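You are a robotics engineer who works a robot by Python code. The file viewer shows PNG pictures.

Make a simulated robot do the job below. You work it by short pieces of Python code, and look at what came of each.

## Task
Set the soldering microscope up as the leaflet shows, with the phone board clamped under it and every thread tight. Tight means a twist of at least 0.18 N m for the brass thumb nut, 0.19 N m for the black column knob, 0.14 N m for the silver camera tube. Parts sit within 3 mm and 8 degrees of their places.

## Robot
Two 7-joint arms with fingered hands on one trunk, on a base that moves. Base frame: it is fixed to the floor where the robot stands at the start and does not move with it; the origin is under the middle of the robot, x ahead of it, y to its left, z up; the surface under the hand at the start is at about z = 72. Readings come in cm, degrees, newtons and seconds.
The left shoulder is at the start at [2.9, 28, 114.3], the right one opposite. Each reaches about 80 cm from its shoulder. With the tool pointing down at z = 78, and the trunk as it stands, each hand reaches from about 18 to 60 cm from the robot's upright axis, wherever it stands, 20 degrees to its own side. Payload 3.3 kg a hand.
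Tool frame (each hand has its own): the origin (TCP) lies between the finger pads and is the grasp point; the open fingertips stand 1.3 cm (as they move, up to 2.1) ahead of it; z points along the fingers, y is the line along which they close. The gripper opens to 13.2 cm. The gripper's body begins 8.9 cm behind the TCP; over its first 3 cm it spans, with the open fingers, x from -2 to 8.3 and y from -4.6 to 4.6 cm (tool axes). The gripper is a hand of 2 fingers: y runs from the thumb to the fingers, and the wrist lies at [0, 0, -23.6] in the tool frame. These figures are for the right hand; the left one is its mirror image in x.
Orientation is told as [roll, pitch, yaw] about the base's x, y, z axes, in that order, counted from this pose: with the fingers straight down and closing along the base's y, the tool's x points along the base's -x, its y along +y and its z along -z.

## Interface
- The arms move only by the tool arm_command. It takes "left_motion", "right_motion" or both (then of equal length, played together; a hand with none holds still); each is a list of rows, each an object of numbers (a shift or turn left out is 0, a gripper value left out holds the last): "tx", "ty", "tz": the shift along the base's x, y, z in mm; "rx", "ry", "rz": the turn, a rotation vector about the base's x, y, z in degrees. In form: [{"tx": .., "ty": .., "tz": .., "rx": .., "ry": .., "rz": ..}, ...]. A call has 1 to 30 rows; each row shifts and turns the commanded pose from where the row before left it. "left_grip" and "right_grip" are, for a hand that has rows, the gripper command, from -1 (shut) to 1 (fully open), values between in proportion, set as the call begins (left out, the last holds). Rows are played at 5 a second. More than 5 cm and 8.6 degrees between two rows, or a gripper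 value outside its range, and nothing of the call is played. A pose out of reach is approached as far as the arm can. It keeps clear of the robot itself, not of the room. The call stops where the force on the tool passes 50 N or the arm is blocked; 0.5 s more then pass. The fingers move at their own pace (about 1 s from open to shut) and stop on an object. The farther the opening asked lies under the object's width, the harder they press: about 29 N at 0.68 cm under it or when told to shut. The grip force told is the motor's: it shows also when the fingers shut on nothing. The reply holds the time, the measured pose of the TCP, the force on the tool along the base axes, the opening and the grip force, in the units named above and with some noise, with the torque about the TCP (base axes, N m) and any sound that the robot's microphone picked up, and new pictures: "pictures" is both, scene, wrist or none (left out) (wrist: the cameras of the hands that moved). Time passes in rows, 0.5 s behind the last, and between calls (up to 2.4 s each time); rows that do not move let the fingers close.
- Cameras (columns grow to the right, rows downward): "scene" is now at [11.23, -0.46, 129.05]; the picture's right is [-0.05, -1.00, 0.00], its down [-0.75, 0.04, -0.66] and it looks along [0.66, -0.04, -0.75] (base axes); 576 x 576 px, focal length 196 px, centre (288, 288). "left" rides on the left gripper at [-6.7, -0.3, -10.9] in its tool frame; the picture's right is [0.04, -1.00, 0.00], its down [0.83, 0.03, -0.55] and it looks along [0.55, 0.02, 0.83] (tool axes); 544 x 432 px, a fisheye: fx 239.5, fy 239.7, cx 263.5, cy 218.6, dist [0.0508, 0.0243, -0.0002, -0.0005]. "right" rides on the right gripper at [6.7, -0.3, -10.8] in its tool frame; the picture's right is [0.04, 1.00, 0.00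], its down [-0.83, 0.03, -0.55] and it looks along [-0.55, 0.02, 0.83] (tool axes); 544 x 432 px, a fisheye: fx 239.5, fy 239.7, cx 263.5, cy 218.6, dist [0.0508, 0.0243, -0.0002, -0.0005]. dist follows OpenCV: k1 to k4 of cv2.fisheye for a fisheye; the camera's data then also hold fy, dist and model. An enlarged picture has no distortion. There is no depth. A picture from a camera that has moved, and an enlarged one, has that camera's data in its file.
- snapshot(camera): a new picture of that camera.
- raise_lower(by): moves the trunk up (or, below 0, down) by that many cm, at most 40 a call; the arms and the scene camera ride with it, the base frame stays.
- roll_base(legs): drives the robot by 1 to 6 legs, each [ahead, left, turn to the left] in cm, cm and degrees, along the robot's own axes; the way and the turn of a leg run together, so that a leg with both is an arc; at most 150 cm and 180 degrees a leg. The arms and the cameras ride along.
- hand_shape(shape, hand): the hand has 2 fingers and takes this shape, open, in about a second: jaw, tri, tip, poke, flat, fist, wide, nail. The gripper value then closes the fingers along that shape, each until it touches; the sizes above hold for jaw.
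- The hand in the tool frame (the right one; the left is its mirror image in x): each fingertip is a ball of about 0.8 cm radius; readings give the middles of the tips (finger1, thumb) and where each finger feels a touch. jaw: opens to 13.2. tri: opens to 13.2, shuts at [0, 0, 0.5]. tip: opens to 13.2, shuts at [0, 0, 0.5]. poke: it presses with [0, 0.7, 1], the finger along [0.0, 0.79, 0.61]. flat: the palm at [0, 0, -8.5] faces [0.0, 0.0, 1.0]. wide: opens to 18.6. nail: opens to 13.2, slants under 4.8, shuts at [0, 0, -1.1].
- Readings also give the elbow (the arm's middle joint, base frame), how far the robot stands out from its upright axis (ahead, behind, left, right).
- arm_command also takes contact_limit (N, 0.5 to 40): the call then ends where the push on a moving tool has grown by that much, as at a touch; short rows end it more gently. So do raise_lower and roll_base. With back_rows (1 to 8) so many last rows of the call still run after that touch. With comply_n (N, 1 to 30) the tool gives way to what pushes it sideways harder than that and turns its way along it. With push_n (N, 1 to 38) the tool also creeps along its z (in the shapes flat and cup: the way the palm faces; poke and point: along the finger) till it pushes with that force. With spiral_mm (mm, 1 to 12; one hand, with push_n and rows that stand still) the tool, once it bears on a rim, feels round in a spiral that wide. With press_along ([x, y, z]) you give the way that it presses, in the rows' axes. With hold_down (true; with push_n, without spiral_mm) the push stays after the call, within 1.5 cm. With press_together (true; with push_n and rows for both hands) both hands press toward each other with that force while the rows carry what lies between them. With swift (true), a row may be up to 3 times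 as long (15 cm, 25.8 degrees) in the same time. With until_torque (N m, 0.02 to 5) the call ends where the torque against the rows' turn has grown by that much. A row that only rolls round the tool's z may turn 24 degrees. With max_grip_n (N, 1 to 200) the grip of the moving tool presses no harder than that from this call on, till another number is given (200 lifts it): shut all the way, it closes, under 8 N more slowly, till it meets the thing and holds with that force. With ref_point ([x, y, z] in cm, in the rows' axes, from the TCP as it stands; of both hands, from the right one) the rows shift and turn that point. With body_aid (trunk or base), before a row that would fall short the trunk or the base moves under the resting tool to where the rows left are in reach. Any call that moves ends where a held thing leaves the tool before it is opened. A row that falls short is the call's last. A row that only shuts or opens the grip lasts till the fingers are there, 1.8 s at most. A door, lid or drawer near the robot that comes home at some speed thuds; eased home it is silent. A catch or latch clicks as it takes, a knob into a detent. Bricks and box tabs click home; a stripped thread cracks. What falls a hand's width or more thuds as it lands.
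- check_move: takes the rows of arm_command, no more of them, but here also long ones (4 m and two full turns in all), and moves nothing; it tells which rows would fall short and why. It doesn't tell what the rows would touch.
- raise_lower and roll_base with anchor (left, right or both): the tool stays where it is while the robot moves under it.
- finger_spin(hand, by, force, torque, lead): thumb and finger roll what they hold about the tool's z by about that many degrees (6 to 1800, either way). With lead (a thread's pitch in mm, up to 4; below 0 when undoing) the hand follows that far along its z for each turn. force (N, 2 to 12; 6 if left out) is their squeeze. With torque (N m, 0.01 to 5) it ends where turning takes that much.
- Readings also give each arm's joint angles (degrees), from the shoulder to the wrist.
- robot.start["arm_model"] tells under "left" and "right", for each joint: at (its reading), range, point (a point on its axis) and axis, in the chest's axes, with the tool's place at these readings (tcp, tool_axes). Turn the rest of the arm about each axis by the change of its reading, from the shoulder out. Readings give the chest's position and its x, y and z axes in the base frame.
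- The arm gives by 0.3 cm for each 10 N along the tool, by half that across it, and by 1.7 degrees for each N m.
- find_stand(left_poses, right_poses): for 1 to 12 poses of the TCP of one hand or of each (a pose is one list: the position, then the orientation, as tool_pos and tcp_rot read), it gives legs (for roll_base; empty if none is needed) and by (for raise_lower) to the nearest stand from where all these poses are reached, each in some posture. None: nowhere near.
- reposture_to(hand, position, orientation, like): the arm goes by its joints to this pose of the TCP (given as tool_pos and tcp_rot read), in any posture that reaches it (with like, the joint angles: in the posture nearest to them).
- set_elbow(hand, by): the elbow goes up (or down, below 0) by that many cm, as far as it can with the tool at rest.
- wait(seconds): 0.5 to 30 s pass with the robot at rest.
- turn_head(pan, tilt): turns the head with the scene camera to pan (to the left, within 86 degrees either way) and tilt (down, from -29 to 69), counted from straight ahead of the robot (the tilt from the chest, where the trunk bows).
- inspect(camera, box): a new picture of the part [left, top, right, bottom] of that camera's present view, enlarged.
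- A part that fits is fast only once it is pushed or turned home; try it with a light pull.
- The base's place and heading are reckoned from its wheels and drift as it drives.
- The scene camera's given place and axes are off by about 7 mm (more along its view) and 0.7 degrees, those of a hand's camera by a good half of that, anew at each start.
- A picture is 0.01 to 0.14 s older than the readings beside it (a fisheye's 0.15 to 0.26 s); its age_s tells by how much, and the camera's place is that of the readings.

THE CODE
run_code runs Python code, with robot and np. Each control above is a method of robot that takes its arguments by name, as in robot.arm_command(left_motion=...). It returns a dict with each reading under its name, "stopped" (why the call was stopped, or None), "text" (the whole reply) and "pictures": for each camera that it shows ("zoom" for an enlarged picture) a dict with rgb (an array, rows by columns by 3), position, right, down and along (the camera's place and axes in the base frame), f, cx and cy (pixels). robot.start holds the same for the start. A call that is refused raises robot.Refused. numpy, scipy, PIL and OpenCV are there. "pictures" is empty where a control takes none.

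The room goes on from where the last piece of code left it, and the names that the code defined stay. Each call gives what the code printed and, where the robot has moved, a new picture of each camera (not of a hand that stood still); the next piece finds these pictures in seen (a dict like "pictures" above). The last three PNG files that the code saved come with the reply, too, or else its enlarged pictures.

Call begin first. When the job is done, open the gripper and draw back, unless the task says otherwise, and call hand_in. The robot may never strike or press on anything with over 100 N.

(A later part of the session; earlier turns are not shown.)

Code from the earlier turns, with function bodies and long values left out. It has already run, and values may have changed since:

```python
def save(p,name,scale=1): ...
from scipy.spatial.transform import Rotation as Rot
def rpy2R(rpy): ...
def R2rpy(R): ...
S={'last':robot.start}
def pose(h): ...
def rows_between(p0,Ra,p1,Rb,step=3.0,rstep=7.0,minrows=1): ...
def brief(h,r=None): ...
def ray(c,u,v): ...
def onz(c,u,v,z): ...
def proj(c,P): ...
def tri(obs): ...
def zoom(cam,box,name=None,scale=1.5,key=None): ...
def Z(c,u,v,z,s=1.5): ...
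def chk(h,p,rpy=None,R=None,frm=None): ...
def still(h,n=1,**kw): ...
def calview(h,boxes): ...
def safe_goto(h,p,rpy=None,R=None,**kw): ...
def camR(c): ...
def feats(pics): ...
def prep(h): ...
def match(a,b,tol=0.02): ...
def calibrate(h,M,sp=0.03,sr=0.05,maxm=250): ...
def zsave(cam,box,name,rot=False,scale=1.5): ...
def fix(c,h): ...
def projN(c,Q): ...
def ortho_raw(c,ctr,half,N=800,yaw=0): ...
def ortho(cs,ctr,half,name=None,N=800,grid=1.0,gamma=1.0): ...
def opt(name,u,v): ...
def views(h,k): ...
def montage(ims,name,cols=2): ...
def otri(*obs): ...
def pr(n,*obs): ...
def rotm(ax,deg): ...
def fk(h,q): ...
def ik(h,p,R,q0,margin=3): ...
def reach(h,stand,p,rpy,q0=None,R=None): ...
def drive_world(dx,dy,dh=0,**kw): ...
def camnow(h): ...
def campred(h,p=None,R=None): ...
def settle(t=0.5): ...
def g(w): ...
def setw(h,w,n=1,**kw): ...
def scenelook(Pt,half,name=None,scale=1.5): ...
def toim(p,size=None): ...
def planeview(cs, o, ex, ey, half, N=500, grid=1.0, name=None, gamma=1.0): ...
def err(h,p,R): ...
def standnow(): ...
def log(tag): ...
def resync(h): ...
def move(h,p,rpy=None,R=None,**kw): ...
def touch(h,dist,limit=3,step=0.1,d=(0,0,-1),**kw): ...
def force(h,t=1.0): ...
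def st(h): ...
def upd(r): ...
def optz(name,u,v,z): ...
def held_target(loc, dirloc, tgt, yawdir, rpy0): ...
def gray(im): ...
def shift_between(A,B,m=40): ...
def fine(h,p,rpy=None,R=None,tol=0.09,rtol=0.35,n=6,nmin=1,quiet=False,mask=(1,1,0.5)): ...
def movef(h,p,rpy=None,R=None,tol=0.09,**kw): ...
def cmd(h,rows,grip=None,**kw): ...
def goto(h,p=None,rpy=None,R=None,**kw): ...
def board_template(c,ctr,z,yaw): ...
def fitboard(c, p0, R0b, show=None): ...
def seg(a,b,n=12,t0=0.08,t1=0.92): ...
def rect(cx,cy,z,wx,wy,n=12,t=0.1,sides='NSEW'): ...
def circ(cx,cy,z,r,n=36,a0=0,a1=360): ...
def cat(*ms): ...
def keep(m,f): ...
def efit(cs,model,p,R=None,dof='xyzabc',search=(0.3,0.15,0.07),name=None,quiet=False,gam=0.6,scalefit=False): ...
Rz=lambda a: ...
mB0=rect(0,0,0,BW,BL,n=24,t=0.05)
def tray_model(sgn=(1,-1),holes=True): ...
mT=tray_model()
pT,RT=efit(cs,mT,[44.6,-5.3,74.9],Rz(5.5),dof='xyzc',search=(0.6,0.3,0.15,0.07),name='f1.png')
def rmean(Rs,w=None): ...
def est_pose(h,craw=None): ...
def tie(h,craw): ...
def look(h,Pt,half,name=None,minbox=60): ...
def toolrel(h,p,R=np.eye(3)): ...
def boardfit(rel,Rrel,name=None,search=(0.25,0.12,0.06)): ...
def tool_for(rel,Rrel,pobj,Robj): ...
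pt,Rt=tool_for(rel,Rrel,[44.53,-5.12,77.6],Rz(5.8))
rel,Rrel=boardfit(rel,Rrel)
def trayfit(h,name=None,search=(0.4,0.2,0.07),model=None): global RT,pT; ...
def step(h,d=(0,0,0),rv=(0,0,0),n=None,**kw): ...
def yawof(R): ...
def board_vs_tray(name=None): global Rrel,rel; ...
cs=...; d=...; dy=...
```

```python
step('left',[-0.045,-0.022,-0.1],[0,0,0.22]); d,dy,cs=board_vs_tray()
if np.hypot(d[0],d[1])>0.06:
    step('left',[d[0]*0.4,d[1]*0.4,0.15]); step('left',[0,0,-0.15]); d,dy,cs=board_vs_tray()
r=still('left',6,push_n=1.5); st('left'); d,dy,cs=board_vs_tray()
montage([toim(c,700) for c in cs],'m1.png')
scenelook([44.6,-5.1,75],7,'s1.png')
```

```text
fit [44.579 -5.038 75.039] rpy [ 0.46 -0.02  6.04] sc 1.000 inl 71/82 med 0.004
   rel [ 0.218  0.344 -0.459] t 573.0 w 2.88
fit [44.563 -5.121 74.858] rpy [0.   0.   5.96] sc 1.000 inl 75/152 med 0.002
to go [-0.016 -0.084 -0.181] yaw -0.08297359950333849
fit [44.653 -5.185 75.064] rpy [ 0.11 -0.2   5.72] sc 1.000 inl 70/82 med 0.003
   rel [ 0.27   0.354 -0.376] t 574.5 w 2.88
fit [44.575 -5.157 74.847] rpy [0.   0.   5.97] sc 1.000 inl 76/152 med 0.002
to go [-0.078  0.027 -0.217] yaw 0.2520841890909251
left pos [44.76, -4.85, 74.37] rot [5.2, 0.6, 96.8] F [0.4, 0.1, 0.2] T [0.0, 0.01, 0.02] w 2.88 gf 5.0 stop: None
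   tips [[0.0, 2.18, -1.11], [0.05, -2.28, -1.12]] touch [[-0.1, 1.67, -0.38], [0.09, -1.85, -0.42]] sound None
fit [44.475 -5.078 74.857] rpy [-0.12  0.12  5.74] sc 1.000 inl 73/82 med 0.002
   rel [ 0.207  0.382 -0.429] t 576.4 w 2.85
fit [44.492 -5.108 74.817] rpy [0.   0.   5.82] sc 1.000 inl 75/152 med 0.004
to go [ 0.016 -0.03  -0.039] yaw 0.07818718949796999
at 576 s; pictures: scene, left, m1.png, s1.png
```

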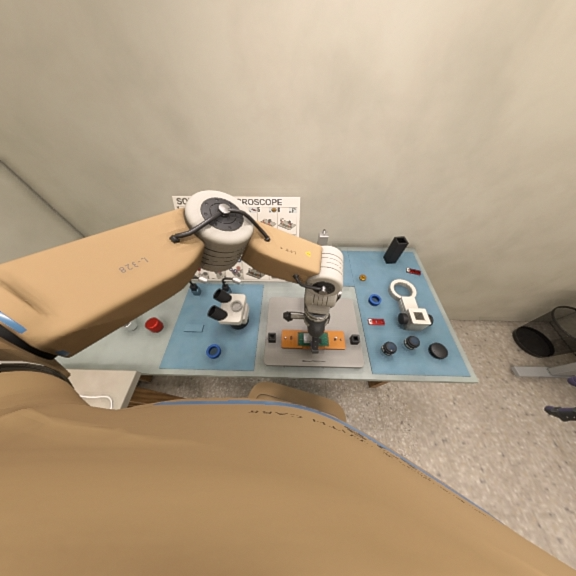

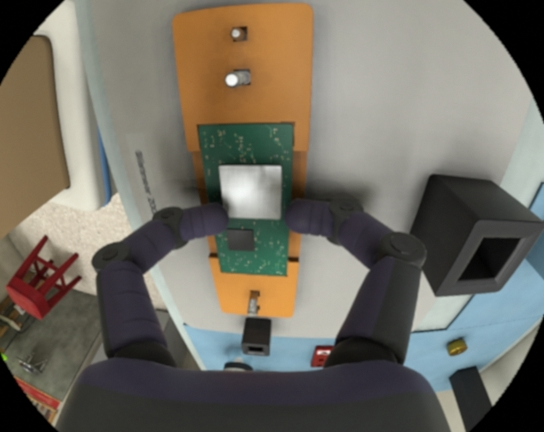

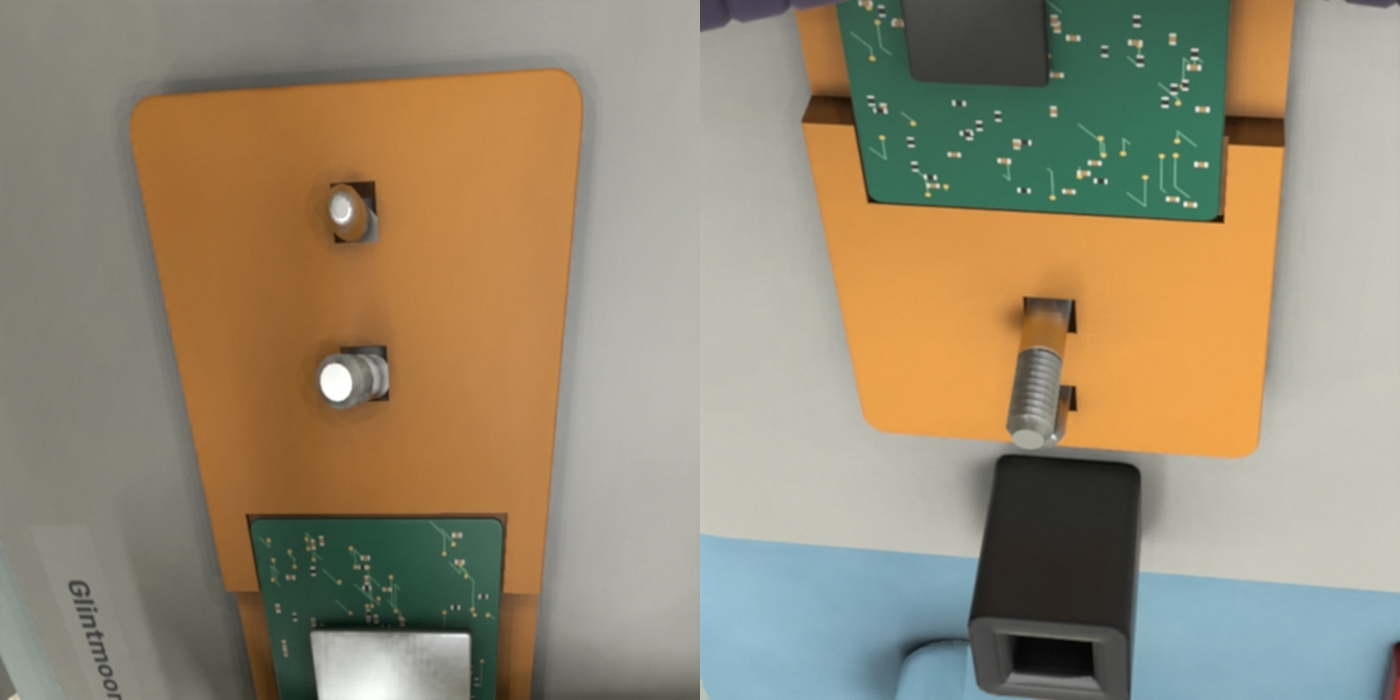

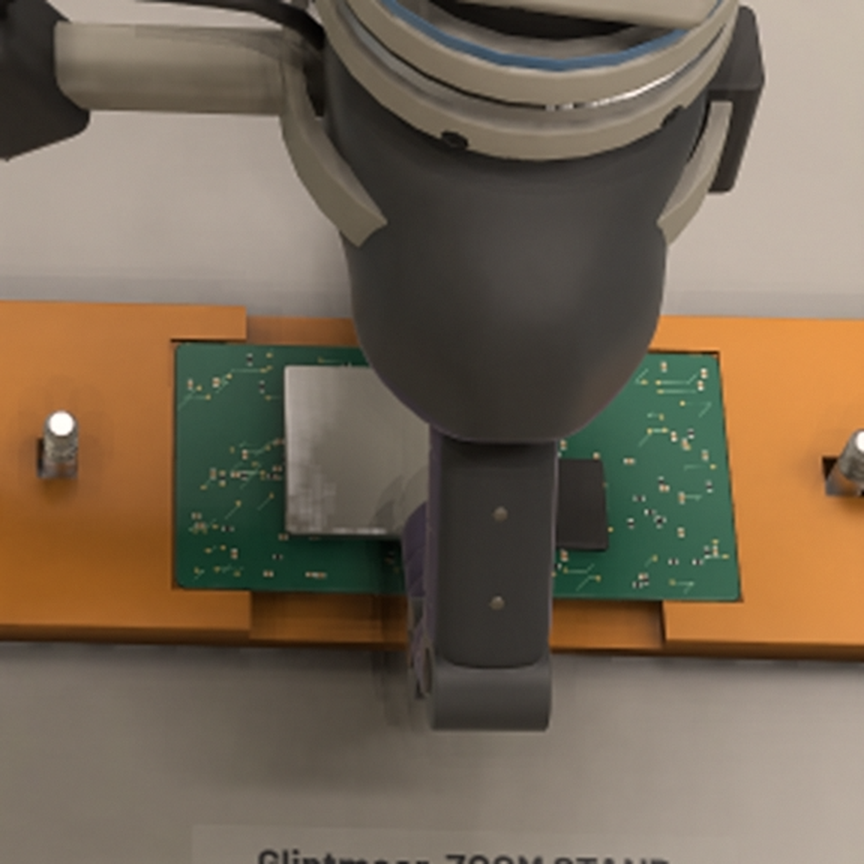

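```python
setw('left',3.5,2); st('left'); step('left',[0,0,3.0],n=8); settle(); st('left')
c=look('left',pT,6.5); pb,Rb=efit(c,keep(mB0,lambda X:abs(X[:,1]+1.5)>1.5),pT+[0,0,0.03],RT,search=(0.12,0.05))
cs=trayfit('left'); print(pb-pT)
montage([toim(c,700) for c in cs],'m1.png')
scenelook([44.6,-5.1,75],7,'s1.png')
```

```text
left pos [44.75, -4.85, 74.35] rot [5.2, 0.7, 96.8] F [0.5, -0.1, 0.1] T [0.0, 0.0, 0.01] w 3.46 gf 0.0 stop: None
   tips [[0.0, 2.46, -1.07], [0.02, -2.65, -1.1]] touch None sound None
left pos [44.9, -4.84, 77.39] rot [5.2, 0.6, 96.8] F [0.3, -1.1, 0.4] T [0.04, 0.01, 0.01] w 3.49 gf 0.1 stop: None
   tips [[0.0, 2.46, -1.07], [0.02, -2.65, -1.1]] touch None sound None
fit [44.545 -5.158 74.894] rpy [-0.07  0.13  5.72] sc 1.000 inl 72/80 med 0.003
fit [44.576 -5.185 74.827] rpy [0.   0.   5.82] sc 1.000 inl 76/152 med 0.005
[-0.031  0.027  0.067]
at 580 s; pictures: scene, left, m1.png, s1.png
```

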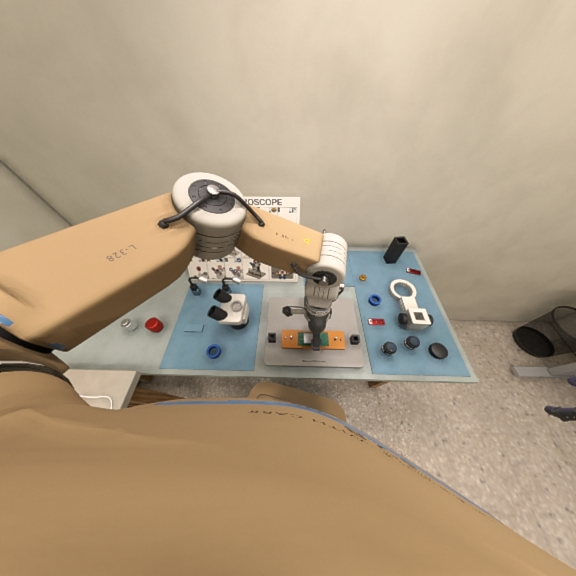

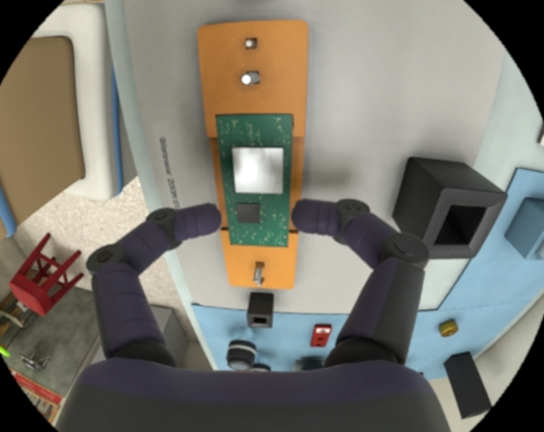

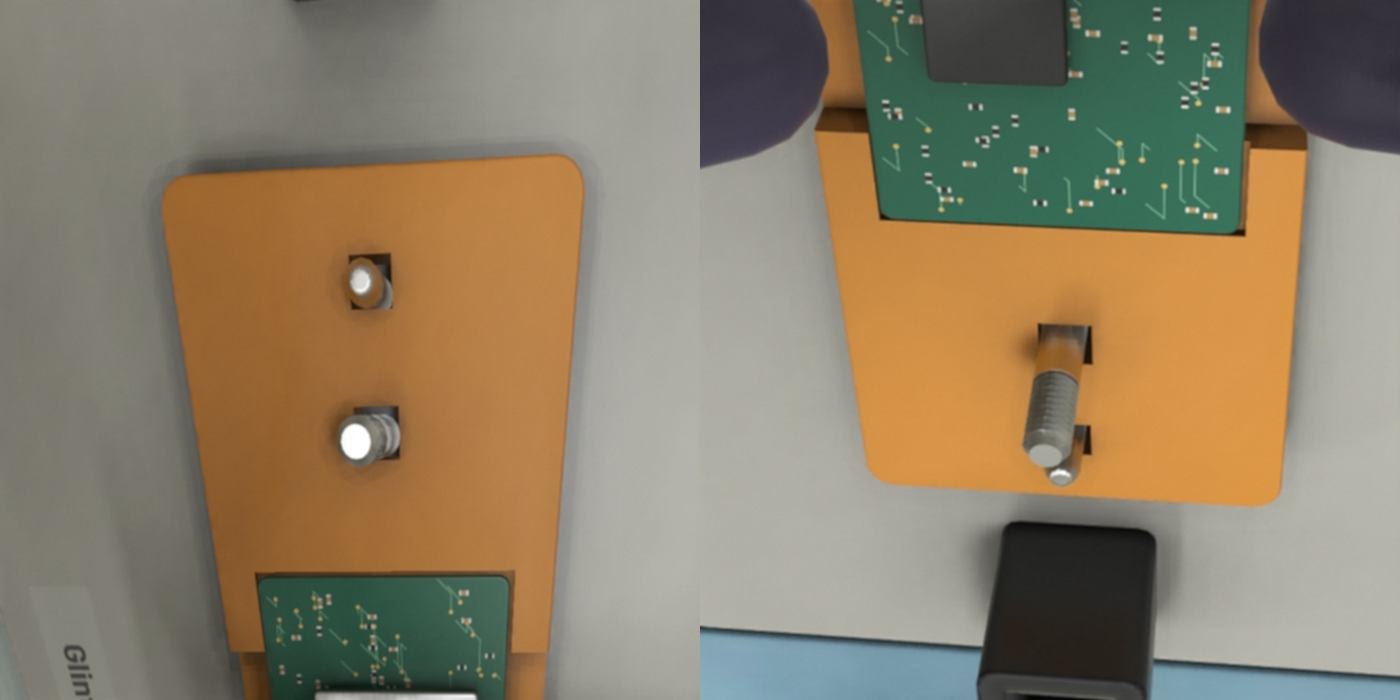

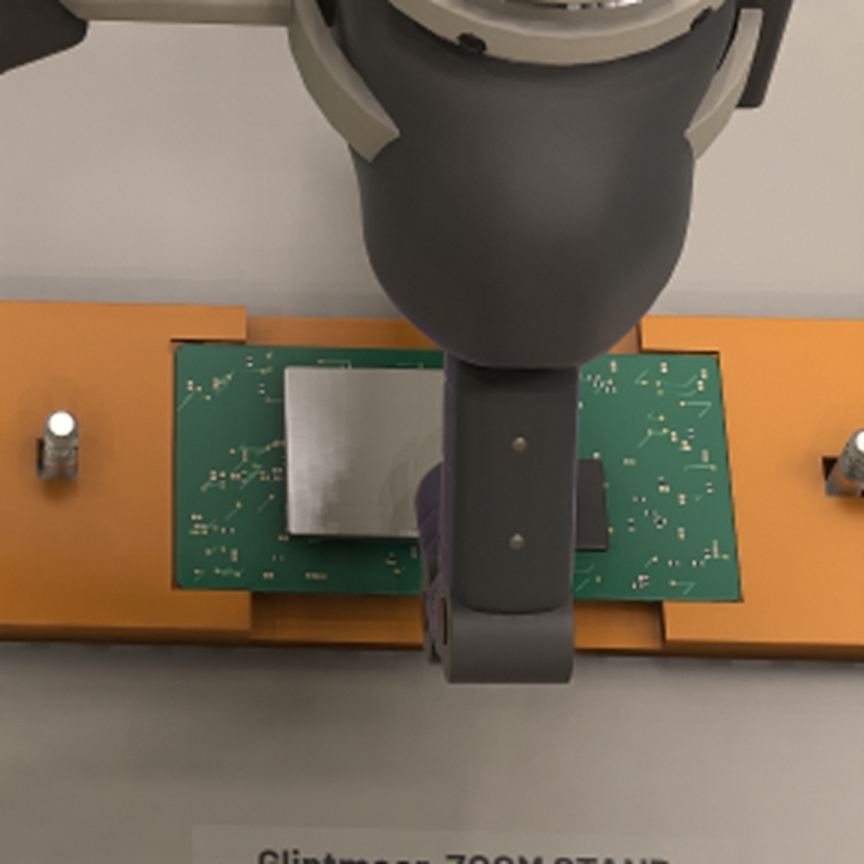

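```python
move('left',[44.8,-4.8,90],[0,0,96],step=2); move('left',[40,36,95],[0,0,100])
upd(robot.hand_shape(shape='nail',hand='right')); resync('right')
move('right',[45,-35,90],[0,0,20],grip=g(3.4))
move('right',[52,-27,81],[0,0,5]); settle(); c1=look('right',[53.9,-26.5,73],3.6)
ortho(c1,[53.9,-26.5,73.1],3.5,'o1.png',N=700,grid=0.5)
move('right',[53.9,-26.6,80],[0,0,95]); settle(); c2=look('right',[53.9,-26.5,73],3.6)
ortho(c2,[53.9,-26.5,73.1],3.5,'o2.png',N=700,grid=0.5)
save(c1,'r1.png',1.5)
```

```text
at 595 s; pictures: scene, right, left, o1.png, o2.png, r1.png
```

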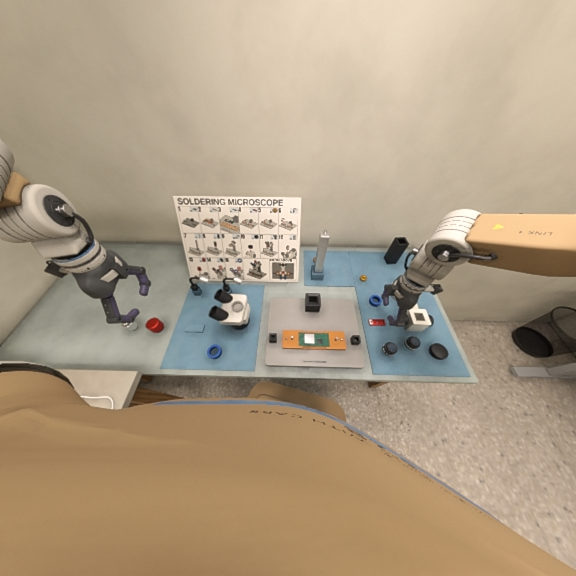

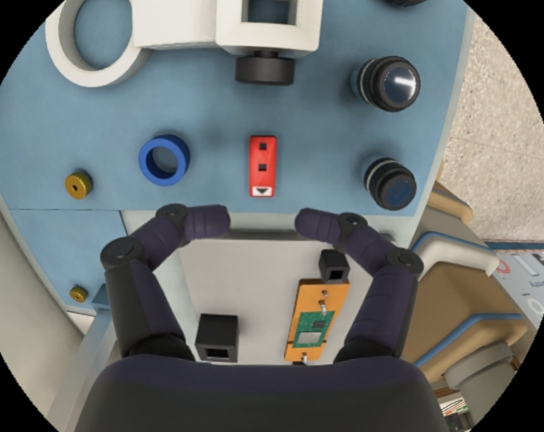

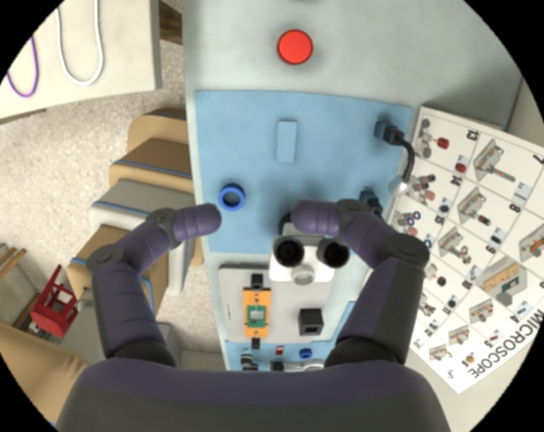

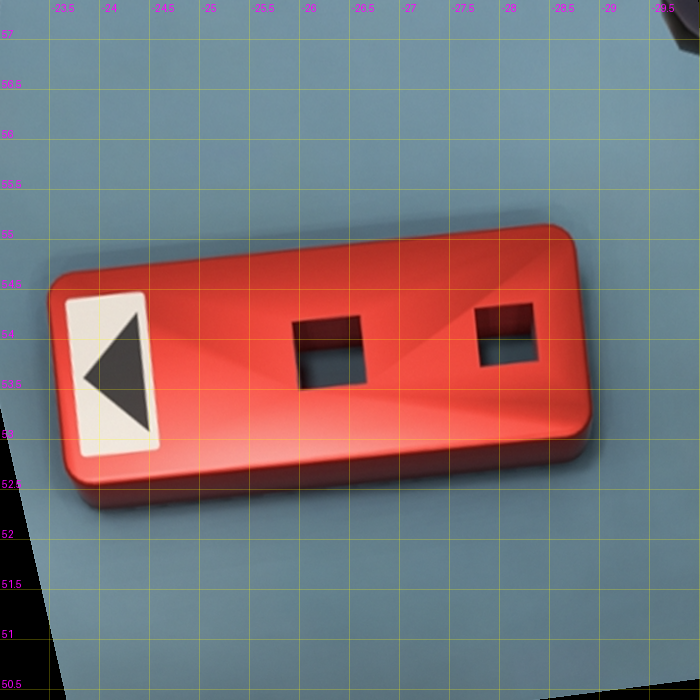

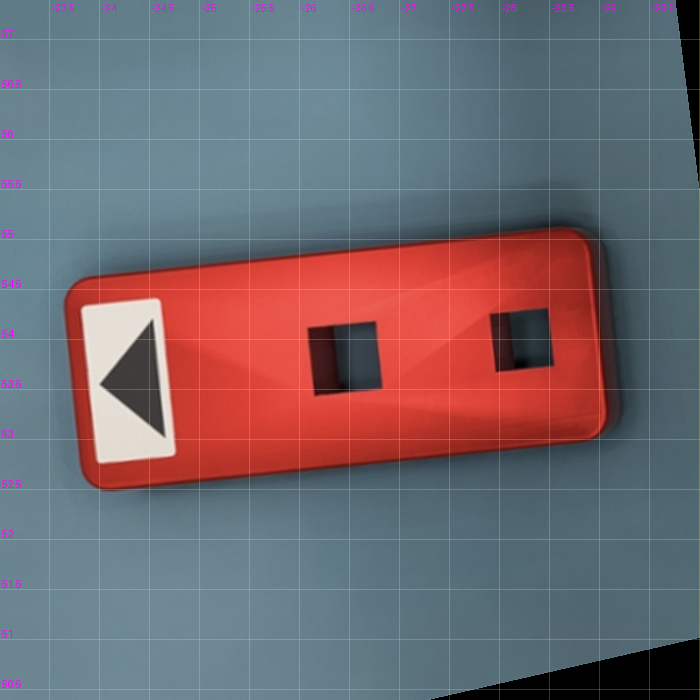

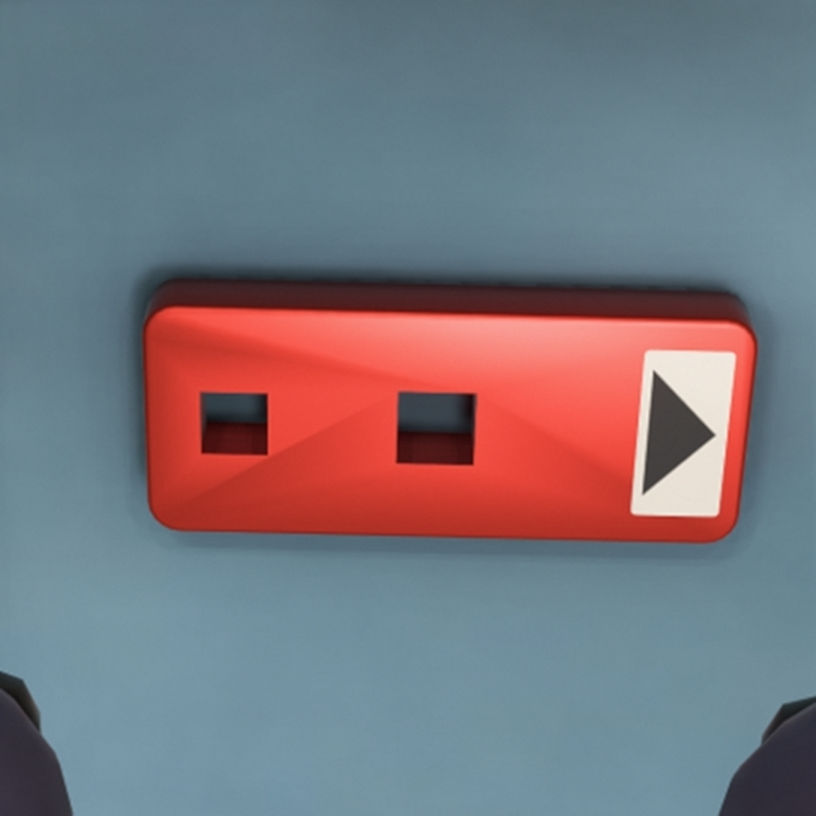

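```python
mC=cat(rect(0,0,0,0.685,0.685,n=6,t=0.2),rect(0,-1.78,0,0.59,0.59,n=6,t=0.2),rect(0,2.165,0,1.58,0.79,n=8,t=0.15),
       seg([1.075,-2.2,0],[1.075,-1.2,0],5),seg([-1.075,-2.2,0],[-1.075,-1.2,0],5),seg([1.075,1.3,0],[1.075,2.4,0],5),seg([-1.075,1.3,0],[-1.075,2.4,0],5),seg([-0.7,2.73,0],[0.7,2.73,0],6))
pc,Rc=efit(c2,mC,[53.81,-26.45,73.1],Rz(5.8),dof='xyzc',search=(0.1,0.05),name='f1.png')
def pick_flat(h,pc,yaw,w_open,fmax=5,zsurf=72.4,wshut=None):
    movef(h,[pc[0],pc[1],zsurf+2.2],[0,0,yaw],step=1.0,grip=g(w_open),contact_limit=3)
    r=goto(h,[pc[0],pc[1],zsurf+0.25],step=0.2,contact_limit=2.5,quiet=True)
    if r['stopped']: st(h); raise RuntimeError('early touch')
    r=still(h,8,push_n=3); st(h)
    r=cmd(h,[dict(tx=0)]*8,grip=-1 if wshut is None else g(wshut),max_grip_n=fmax,push_n=3); st(h)
pick_flat('right',pc+Rc@np.array([0,0.1,0]),90+yawof(Rc),3.3,fmax=8)
def clampfit(h,rel,Rrel,name=None,search=(0.2,0.1,0.05)):
    p,R=pose(h); c=look(h,p+R@rel,3.6); p,R=c['tool']
    pb,Rb=efit(c,mC,p+R@rel,R@Rrel,search=search,name=name); a,b=toolrel(h,pb,Rb); print('   rel',a,'t',S['last']['time_s'],'w',S['last'][h+'_gripper_width']); return a,b
settle(); look('right',pc,3); rel,Rrel=toolrel('right',pc,Rc); rel,Rrel=clampfit('right',rel,Rrel,'f2.png')
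```

```text
fit [ 53.818 -26.464  73.147] rpy [0.   0.   5.93] sc 1.000 inl 106/106 med 0.003
fine 5 [ 0.057 -0.054  0.06 ] [-0.257 -0.429 -0.07 ] F [0.6, 0.1, -0.4]
right pos [53.98, -26.18, 72.06] rot [0.4, -0.3, 95.9] F [-0.5, 0.7, 3.7] T [-0.01, 0.02, 0.02] w 3.35 gf 0.0 stop: None
   tips [[0.01, 2.56, -1.05], [0.04, -2.53, -1.23]] touch [[0.22, 2.07, -0.26], [0.0, -2.49, -0.43]] sound None
right pos [54.01, -26.24, 71.97] rot [0.4, -0.3, 96.0] F [0.6, 0.6, 0.6] T [-0.01, -0.01, 0.02] w 1.84 gf 7.5 stop: None
   tips [[-0.01, 1.47, -1.23], [-0.03, -1.8, -1.2]] touch [[-0.03, 1.07, -1.11], [0.06, -1.38, -1.09]] sound None
fit [ 53.858 -26.368  72.998] rpy [0.93 2.6  7.11] sc 1.000 inl 66/106 med 0.006
   rel [ 0.093  0.182 -1.007] t 606.4 w 1.86
at 606 s; pictures: scene, right, f1.png, f2.png
```

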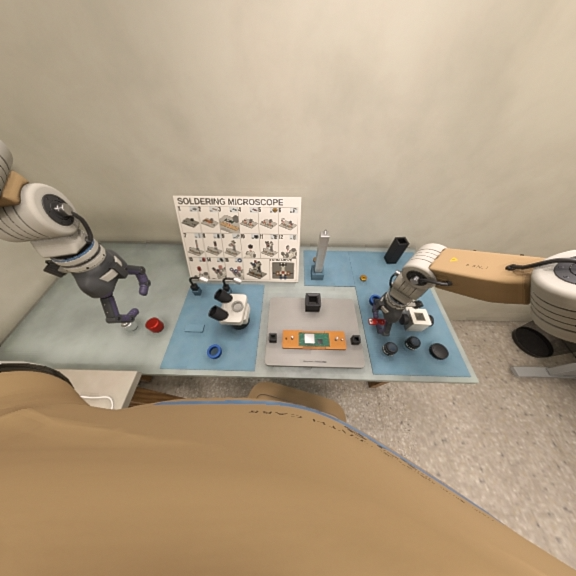

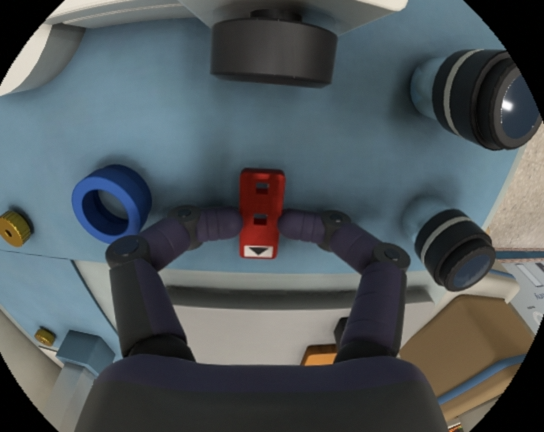

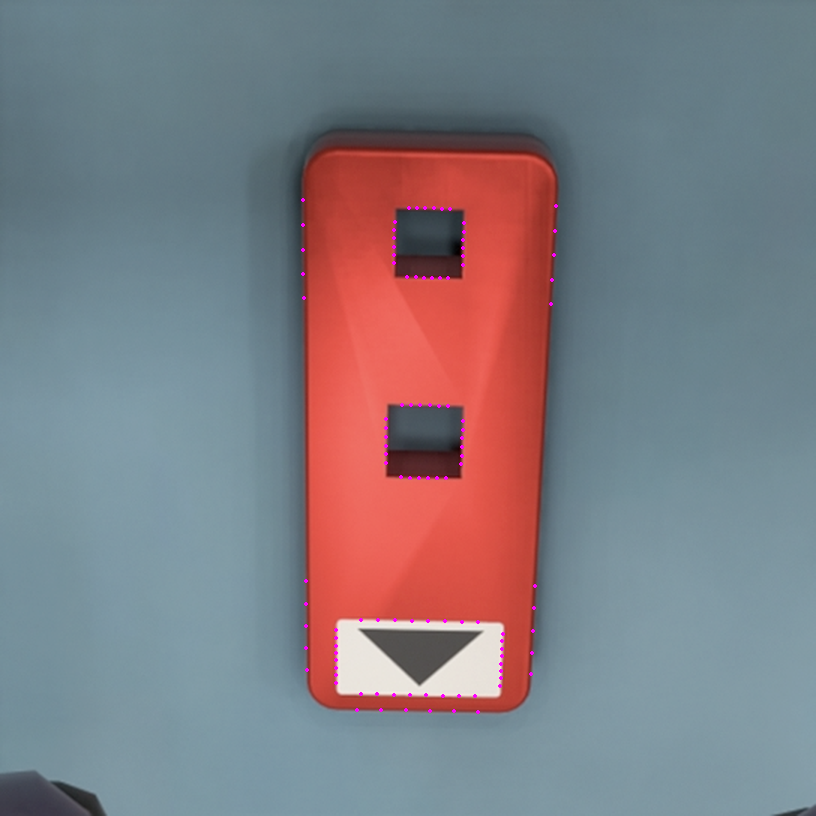

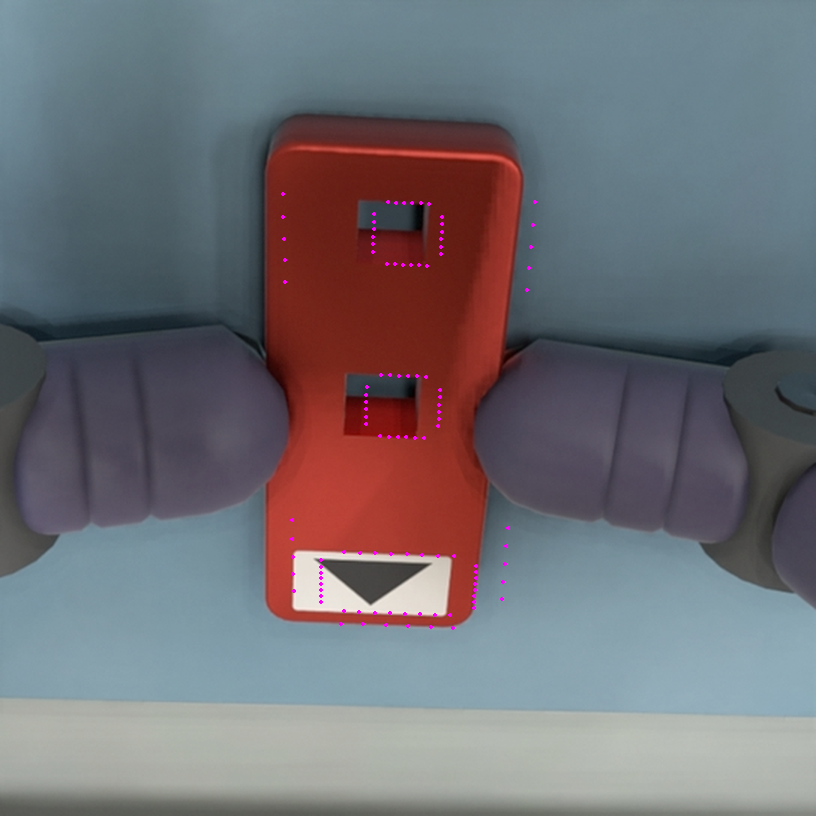

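```python
print(rel,Rrel)
print(st('right'))
```

```text
[ 0.093  0.182 -1.007] [[-0.019 -1.     0.01 ]
 [-0.999  0.019 -0.039]
 [ 0.039 -0.011 -0.999]]
right pos [54.01, -26.24, 71.98] rot [0.4, -0.3, 96.0] F [0.1, 0.2, 1.1] T [-0.02, -0.03, -0.01] w 1.86 gf 8.2 stop: None
   tips [[-0.01, 1.47, -1.23], [-0.03, -1.8, -1.2]] touch [[0.01, 1.06, -1.11], [-0.01, -1.16, -1.1]] sound None
None
at 606 s; pictures: none, as the robot has not moved
```

```python
settle()
rel0=rel.copy(); rel0[1]-=0.23
rel,Rrel=clampfit('right',rel0,Rrel,'c1.png')
print(Rrel)
print(S['last']['text'])
```

```text
fit [ 54.072 -26.425  73.114] rpy [0.01 0.56 5.1 ] sc 1.000 inl 99/106 med 0.004
   rel [ 0.169 -0.024 -1.124] t 606.9 w 1.86
[[ 0.015 -1.    -0.005]
 [-1.    -0.015 -0.003]
 [ 0.003  0.005 -1.   ]]
time_s: 606.9
left_tool_pos: [40.3, 36.24, 94.92]
left_tcp_rot: [-0.1, 0.0, 99.9]
left_contact_force: [-0.6, -0.9, 0.6]
left_mean force: [0.31, -0.08, 0.08]
left_ft_torque: [0.0, 0.02, -0.02]
left_gripper_width: 3.49
left_grasp_force: 0.1
left_shape: nail
left_fingertips: [[0.0, 2.46, -1.07], [0.02, -2.65, -1.1]]
left_joint angles: [153.5, 73.2, -144.9, 142.5, -81.7, 13.5, -10.4]
left_elbow: [28.69, 52.87, 127.85]
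right_tool_pos: [54.01, -26.25, 71.98]
right_tcp_rot: [0.4, -0.3, 96.0]
right_contact_force: [1.2, -0.1, 1.1]
right_mean force: [0.78, -0.1, -0.01]
right_ft_torque: [-0.01, -0.02, -0.01]
right_gripper_width: 1.86
right_grasp_force: 7.9
right_shape: nail
right_fingertips: [[-0.01, 1.47, -1.23], [-0.03, -1.8, -1.2]]
right_touch: [[0.0, 0.94, -1.04], [-0.04, -1.18, -1.13]]
right_joint angles: [83.4, 7.8, -127.7, 60.1, -51.6, 11.1, -44.6]
right_elbow: [38.81, -34.77, 114.23]
trunk travel left (down, up): [-48.1, 28.0]
robot x, y, heading: [12.21, -0.86, -7.5]
stands out: [52.1, 30.8, 62.6, 37.2]
chest position: [12.85, -0.99, 120.1]
chest axes: [[0.9911, -0.1303, -0.0275], [0.1303, 0.9915, -0.0014], [0.0274, -0.0022, 0.9996]]
head pan, tilt: [15.0, 55.0]
at 607 s; pictures: scene, c1.png
```

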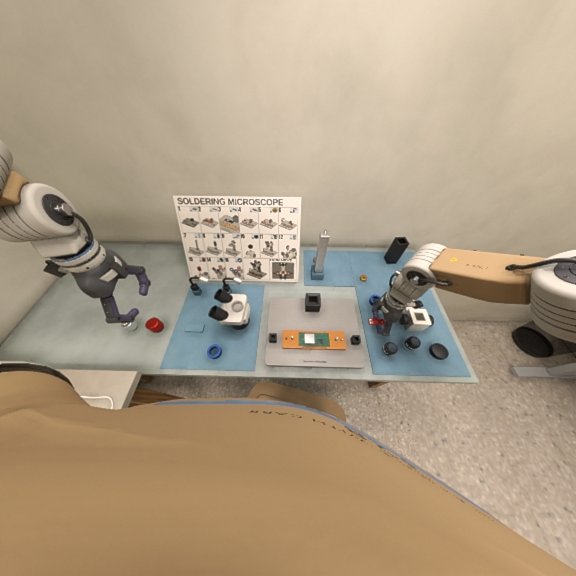

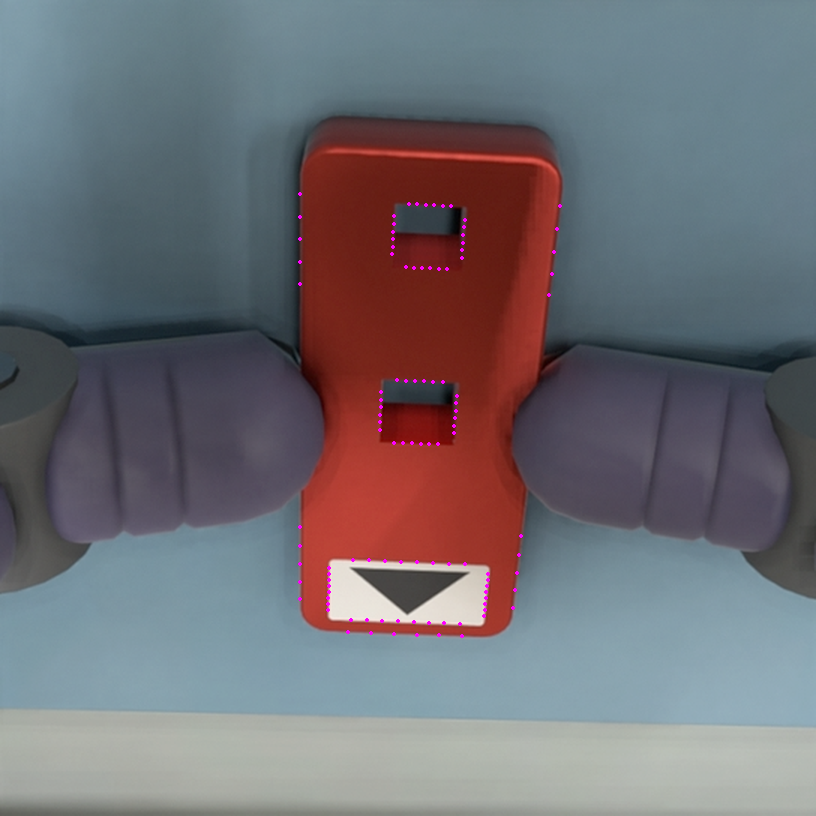

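```python
step('right',(0,0,1.2),n=4); st('right'); 
step('right',(0,0,1.6),n=4); settle(); st('right')
rel,Rrel=clampfit('right',rel,Rrel,'c1.png'); print(Rrel)
```

```text
right pos [53.96, -26.39, 73.13] rot [0.4, -0.3, 96.0] F [0.2, 0.3, 0.7] T [-0.01, 0.0, -0.02] w 1.85 gf 8.0 stop: None
   tips [[-0.01, 1.47, -1.23], [-0.03, -1.8, -1.2]] touch [[-0.02, 0.98, -1.03], [0.01, -1.29, -1.03]] sound None
right pos [53.85, -26.19, 74.57] rot [0.4, -0.3, 96.0] F [-0.7, 1.0, -0.1] T [0.06, -0.01, -0.01] w 1.85 gf 8.0 stop: None
   tips [[-0.01, 1.47, -1.23], [-0.03, -1.8, -1.2]] touch [[0.03, 1.02, -1.13], [-0.05, -1.22, -0.97]] sound None
fit [ 54.001 -26.402  75.774] rpy [0.15 2.13 5.27] sc 1.000 inl 100/106 med 0.004
   rel [ 0.168 -0.029 -1.09 ] t 609.6 w 1.85
[[ 0.013 -1.    -0.002]
 [-0.999 -0.013 -0.031]
 [ 0.031  0.002 -1.   ]]
at 610 s; pictures: scene, right, c1.png
```

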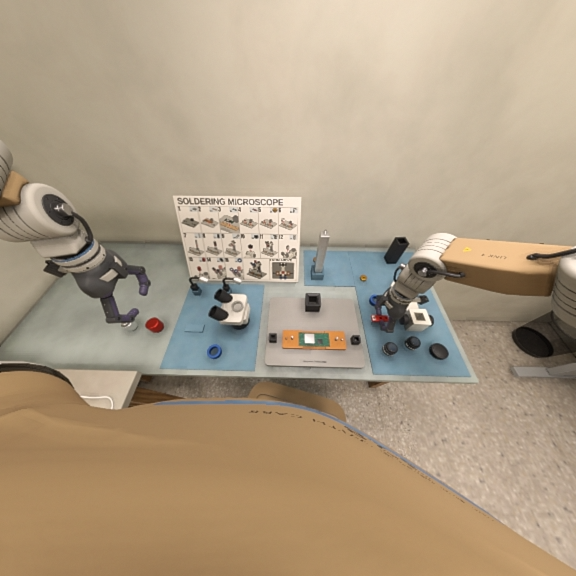

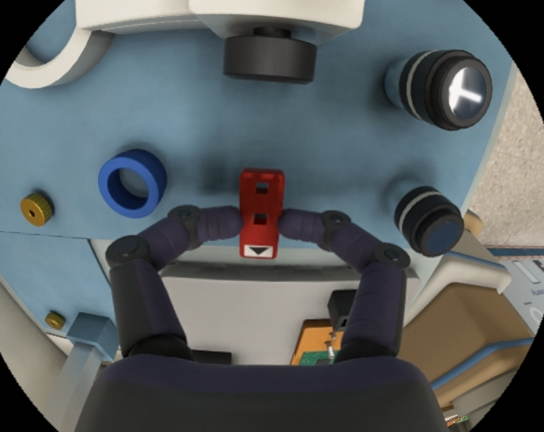

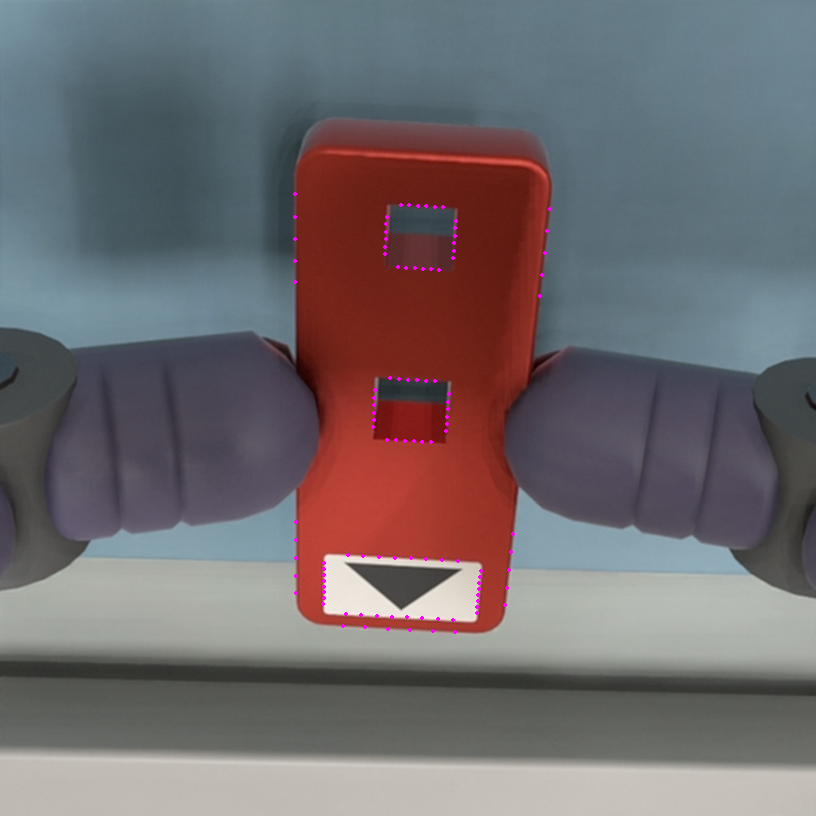

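```python
p,R=pose('right')
move('right',[p[0],p[1],79.5],step=1.0)
studR=pT+RT@np.array([0,-6.77,0])
pt,Rt=tool_for(rel,Rrel,[studR[0],studR[1],79.2],RT)
print(pt,R2rpy(Rt))
move('right',[pt[0],pt[1],79.5],R=Rt,step=1.5)
move('right',pt,R=Rt,step=0.7); settle(); st('right')
rel,Rrel=clampfit('right',rel,Rrel,'c1.png'); print(Rrel)
cs=trayfit('right','t.png')
```

```text
[ 45.247 -11.75   78.11 ] [-1.753 -0.116 96.56 ]
right pos [45.26, -11.71, 78.09] rot [-2.2, 0.1, 96.6] F [0.2, -0.2, -0.4] T [-0.01, 0.02, 0.02] w 1.58 gf 7.8 stop: None
   tips [[-0.02, 1.62, -1.11], [-0.03, -1.74, -1.21]] touch [[0.01, 1.0, -0.62], [-0.11, -1.27, -0.43]] sound None
fit [ 45.282 -11.856  78.9  ] rpy [5.93 2.84 6.25] sc 1.000 inl 73/106 med 0.006
   rel [ 0.104 -0.022 -0.787] t 615.0 w 1.58
[[ 0.005 -0.994  0.105]
 [-0.996 -0.014 -0.083]
 [ 0.084 -0.104 -0.991]]
fit [44.54  -5.187 74.754] rpy [0.   0.   5.68] sc 1.000 inl 70/152 med 0.001
at 615 s; pictures: scene, right, c1.png, t.png
```

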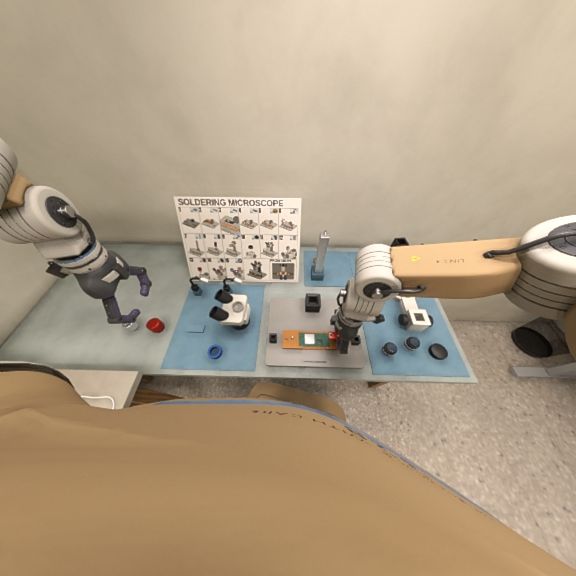

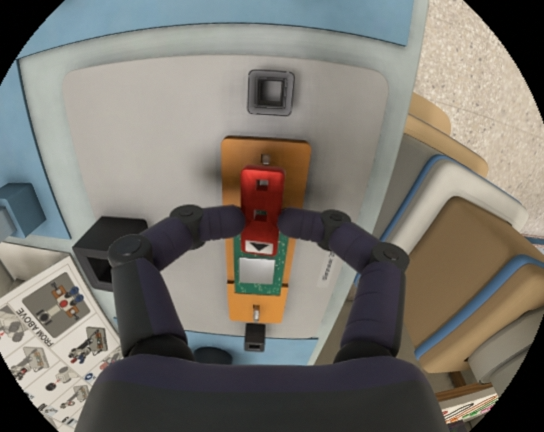

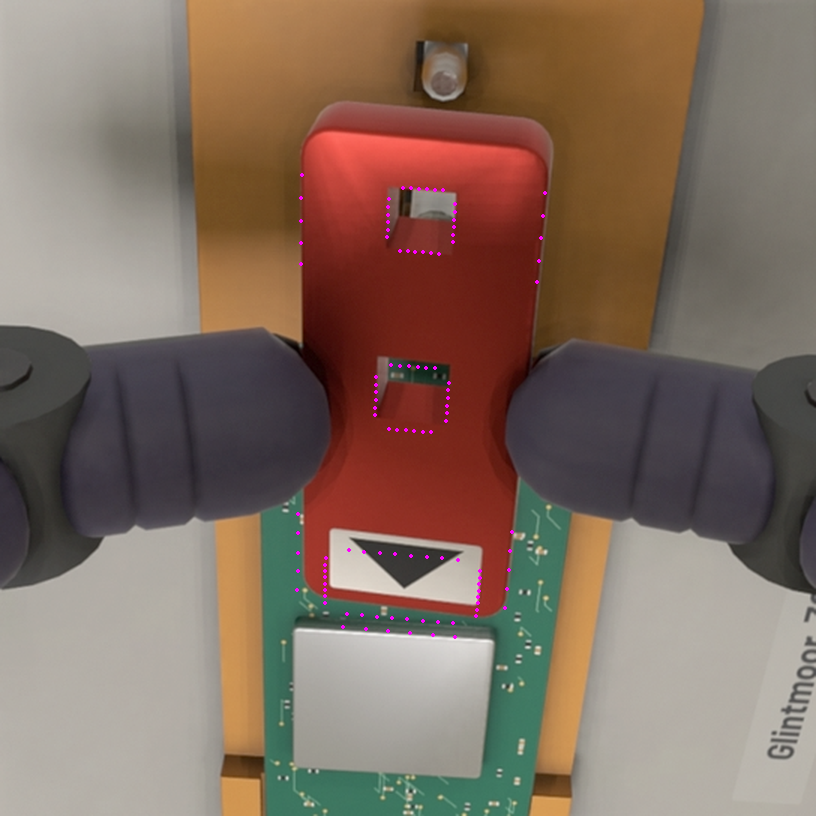

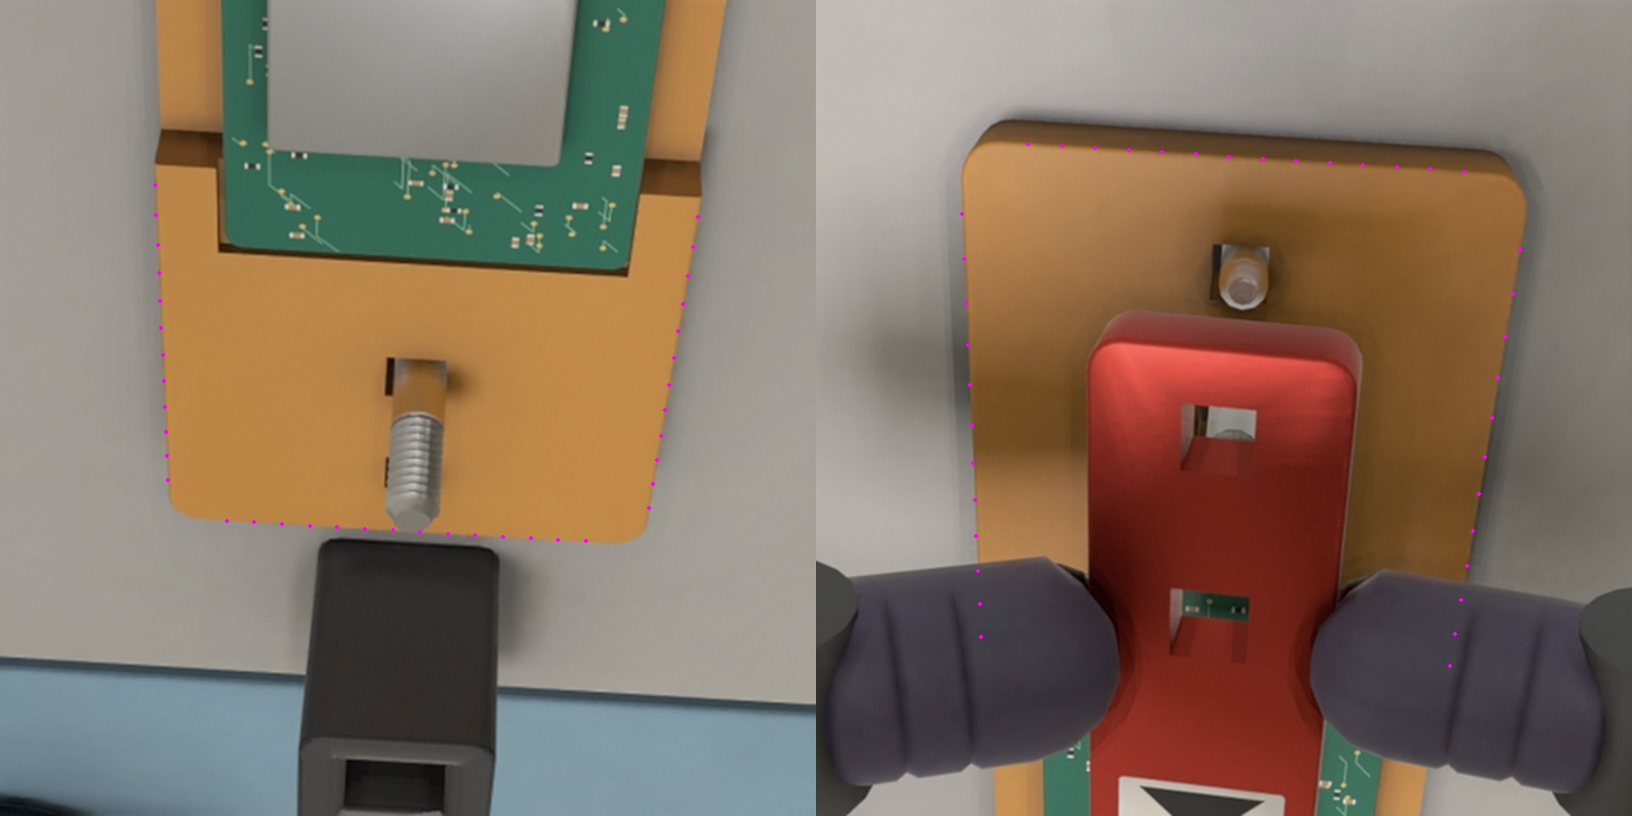

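```python
c=cs[1]; p,R=c['tool']
best=[]
for dz in (0.3,0.45,0.6):
  for dx in (-0.1,0,0.1):
    r0=np.array([0.168+dx,-0.03,-1.09+dz]); 
    pb,Rb=efit([c],mC,p+R@r0,R@Rot.from_rotvec([5,0,0],degrees=True).as_matrix()@np.array([[0.013,-1,0],[-1,-0.013,0],[0,0,-1.]]),search=(0.15,0.08,0.04))
print(pT+RT@np.array([0,-6.77,0]))
```

```text
fit [ 45.284 -11.897  78.883] rpy [1.98 7.12 6.48] sc 1.000 inl 67/106 med 0.003
fit [ 45.284 -11.898  78.884] rpy [1.98 7.13 6.49] sc 1.000 inl 68/106 med 0.003
fit [ 45.286 -11.905  78.84 ] rpy [-0.1   6.59  6.18] sc 1.000 inl 75/106 med 0.003
fit [ 45.286 -11.905  78.84 ] rpy [-0.1   6.59  6.18] sc 1.000 inl 75/106 med 0.003
fit [ 45.286 -11.906  78.84 ] rpy [-0.1   6.61  6.18] sc 1.000 inl 75/106 med 0.003
fit [ 45.286 -11.905  78.84 ] rpy [-0.1   6.59  6.18] sc 1.000 inl 75/106 med 0.003
fit [ 45.286 -11.906  78.841] rpy [-0.1   6.61  6.18] sc 1.000 inl 75/106 med 0.003
fit [ 45.286 -11.905  78.84 ] rpy [-0.1   6.58  6.17] sc 1.000 inl 75/106 med 0.003
fit [ 45.33  -12.218  78.687] rpy [-4.85  5.96  5.29] sc 1.000 inl 52/106 med 0.006
[ 45.211 -11.924  74.754]
at 615 s; pictures: none, as the robot has not moved
```

```python
rows=[dict(tx=-0.1,tz=-3.0)]*4+[dict(tz=-1.5)]*13
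r=cmd('right',rows,contact_limit=2.5,grip=-1,max_grip_n=5); st('right')
settle()
p,R=pose('right')
c=look('right',[45.2,-11.9,75.5],4,'c1.png')
```

```text
right pos [45.28, -11.83, 76.5] rot [-2.0, 0.2, 96.6] F [0.2, 0.4, 0.2] T [0.02, -0.02, 0.02] w 1.58 gf 4.9 stop: stopped in row 8 (right hand): the force on the tool changed by as much as was asked; the commanded pose now lies on the row's line, as far along as the tool got
   tips [[0.0, 1.46, -1.12], [0.04, -1.82, -1.28]] touch [[0.03, 0.86, -0.61], [0.01, -1.26, -0.41]] sound None
at 618 s; pictures: scene, right, c1.png
```

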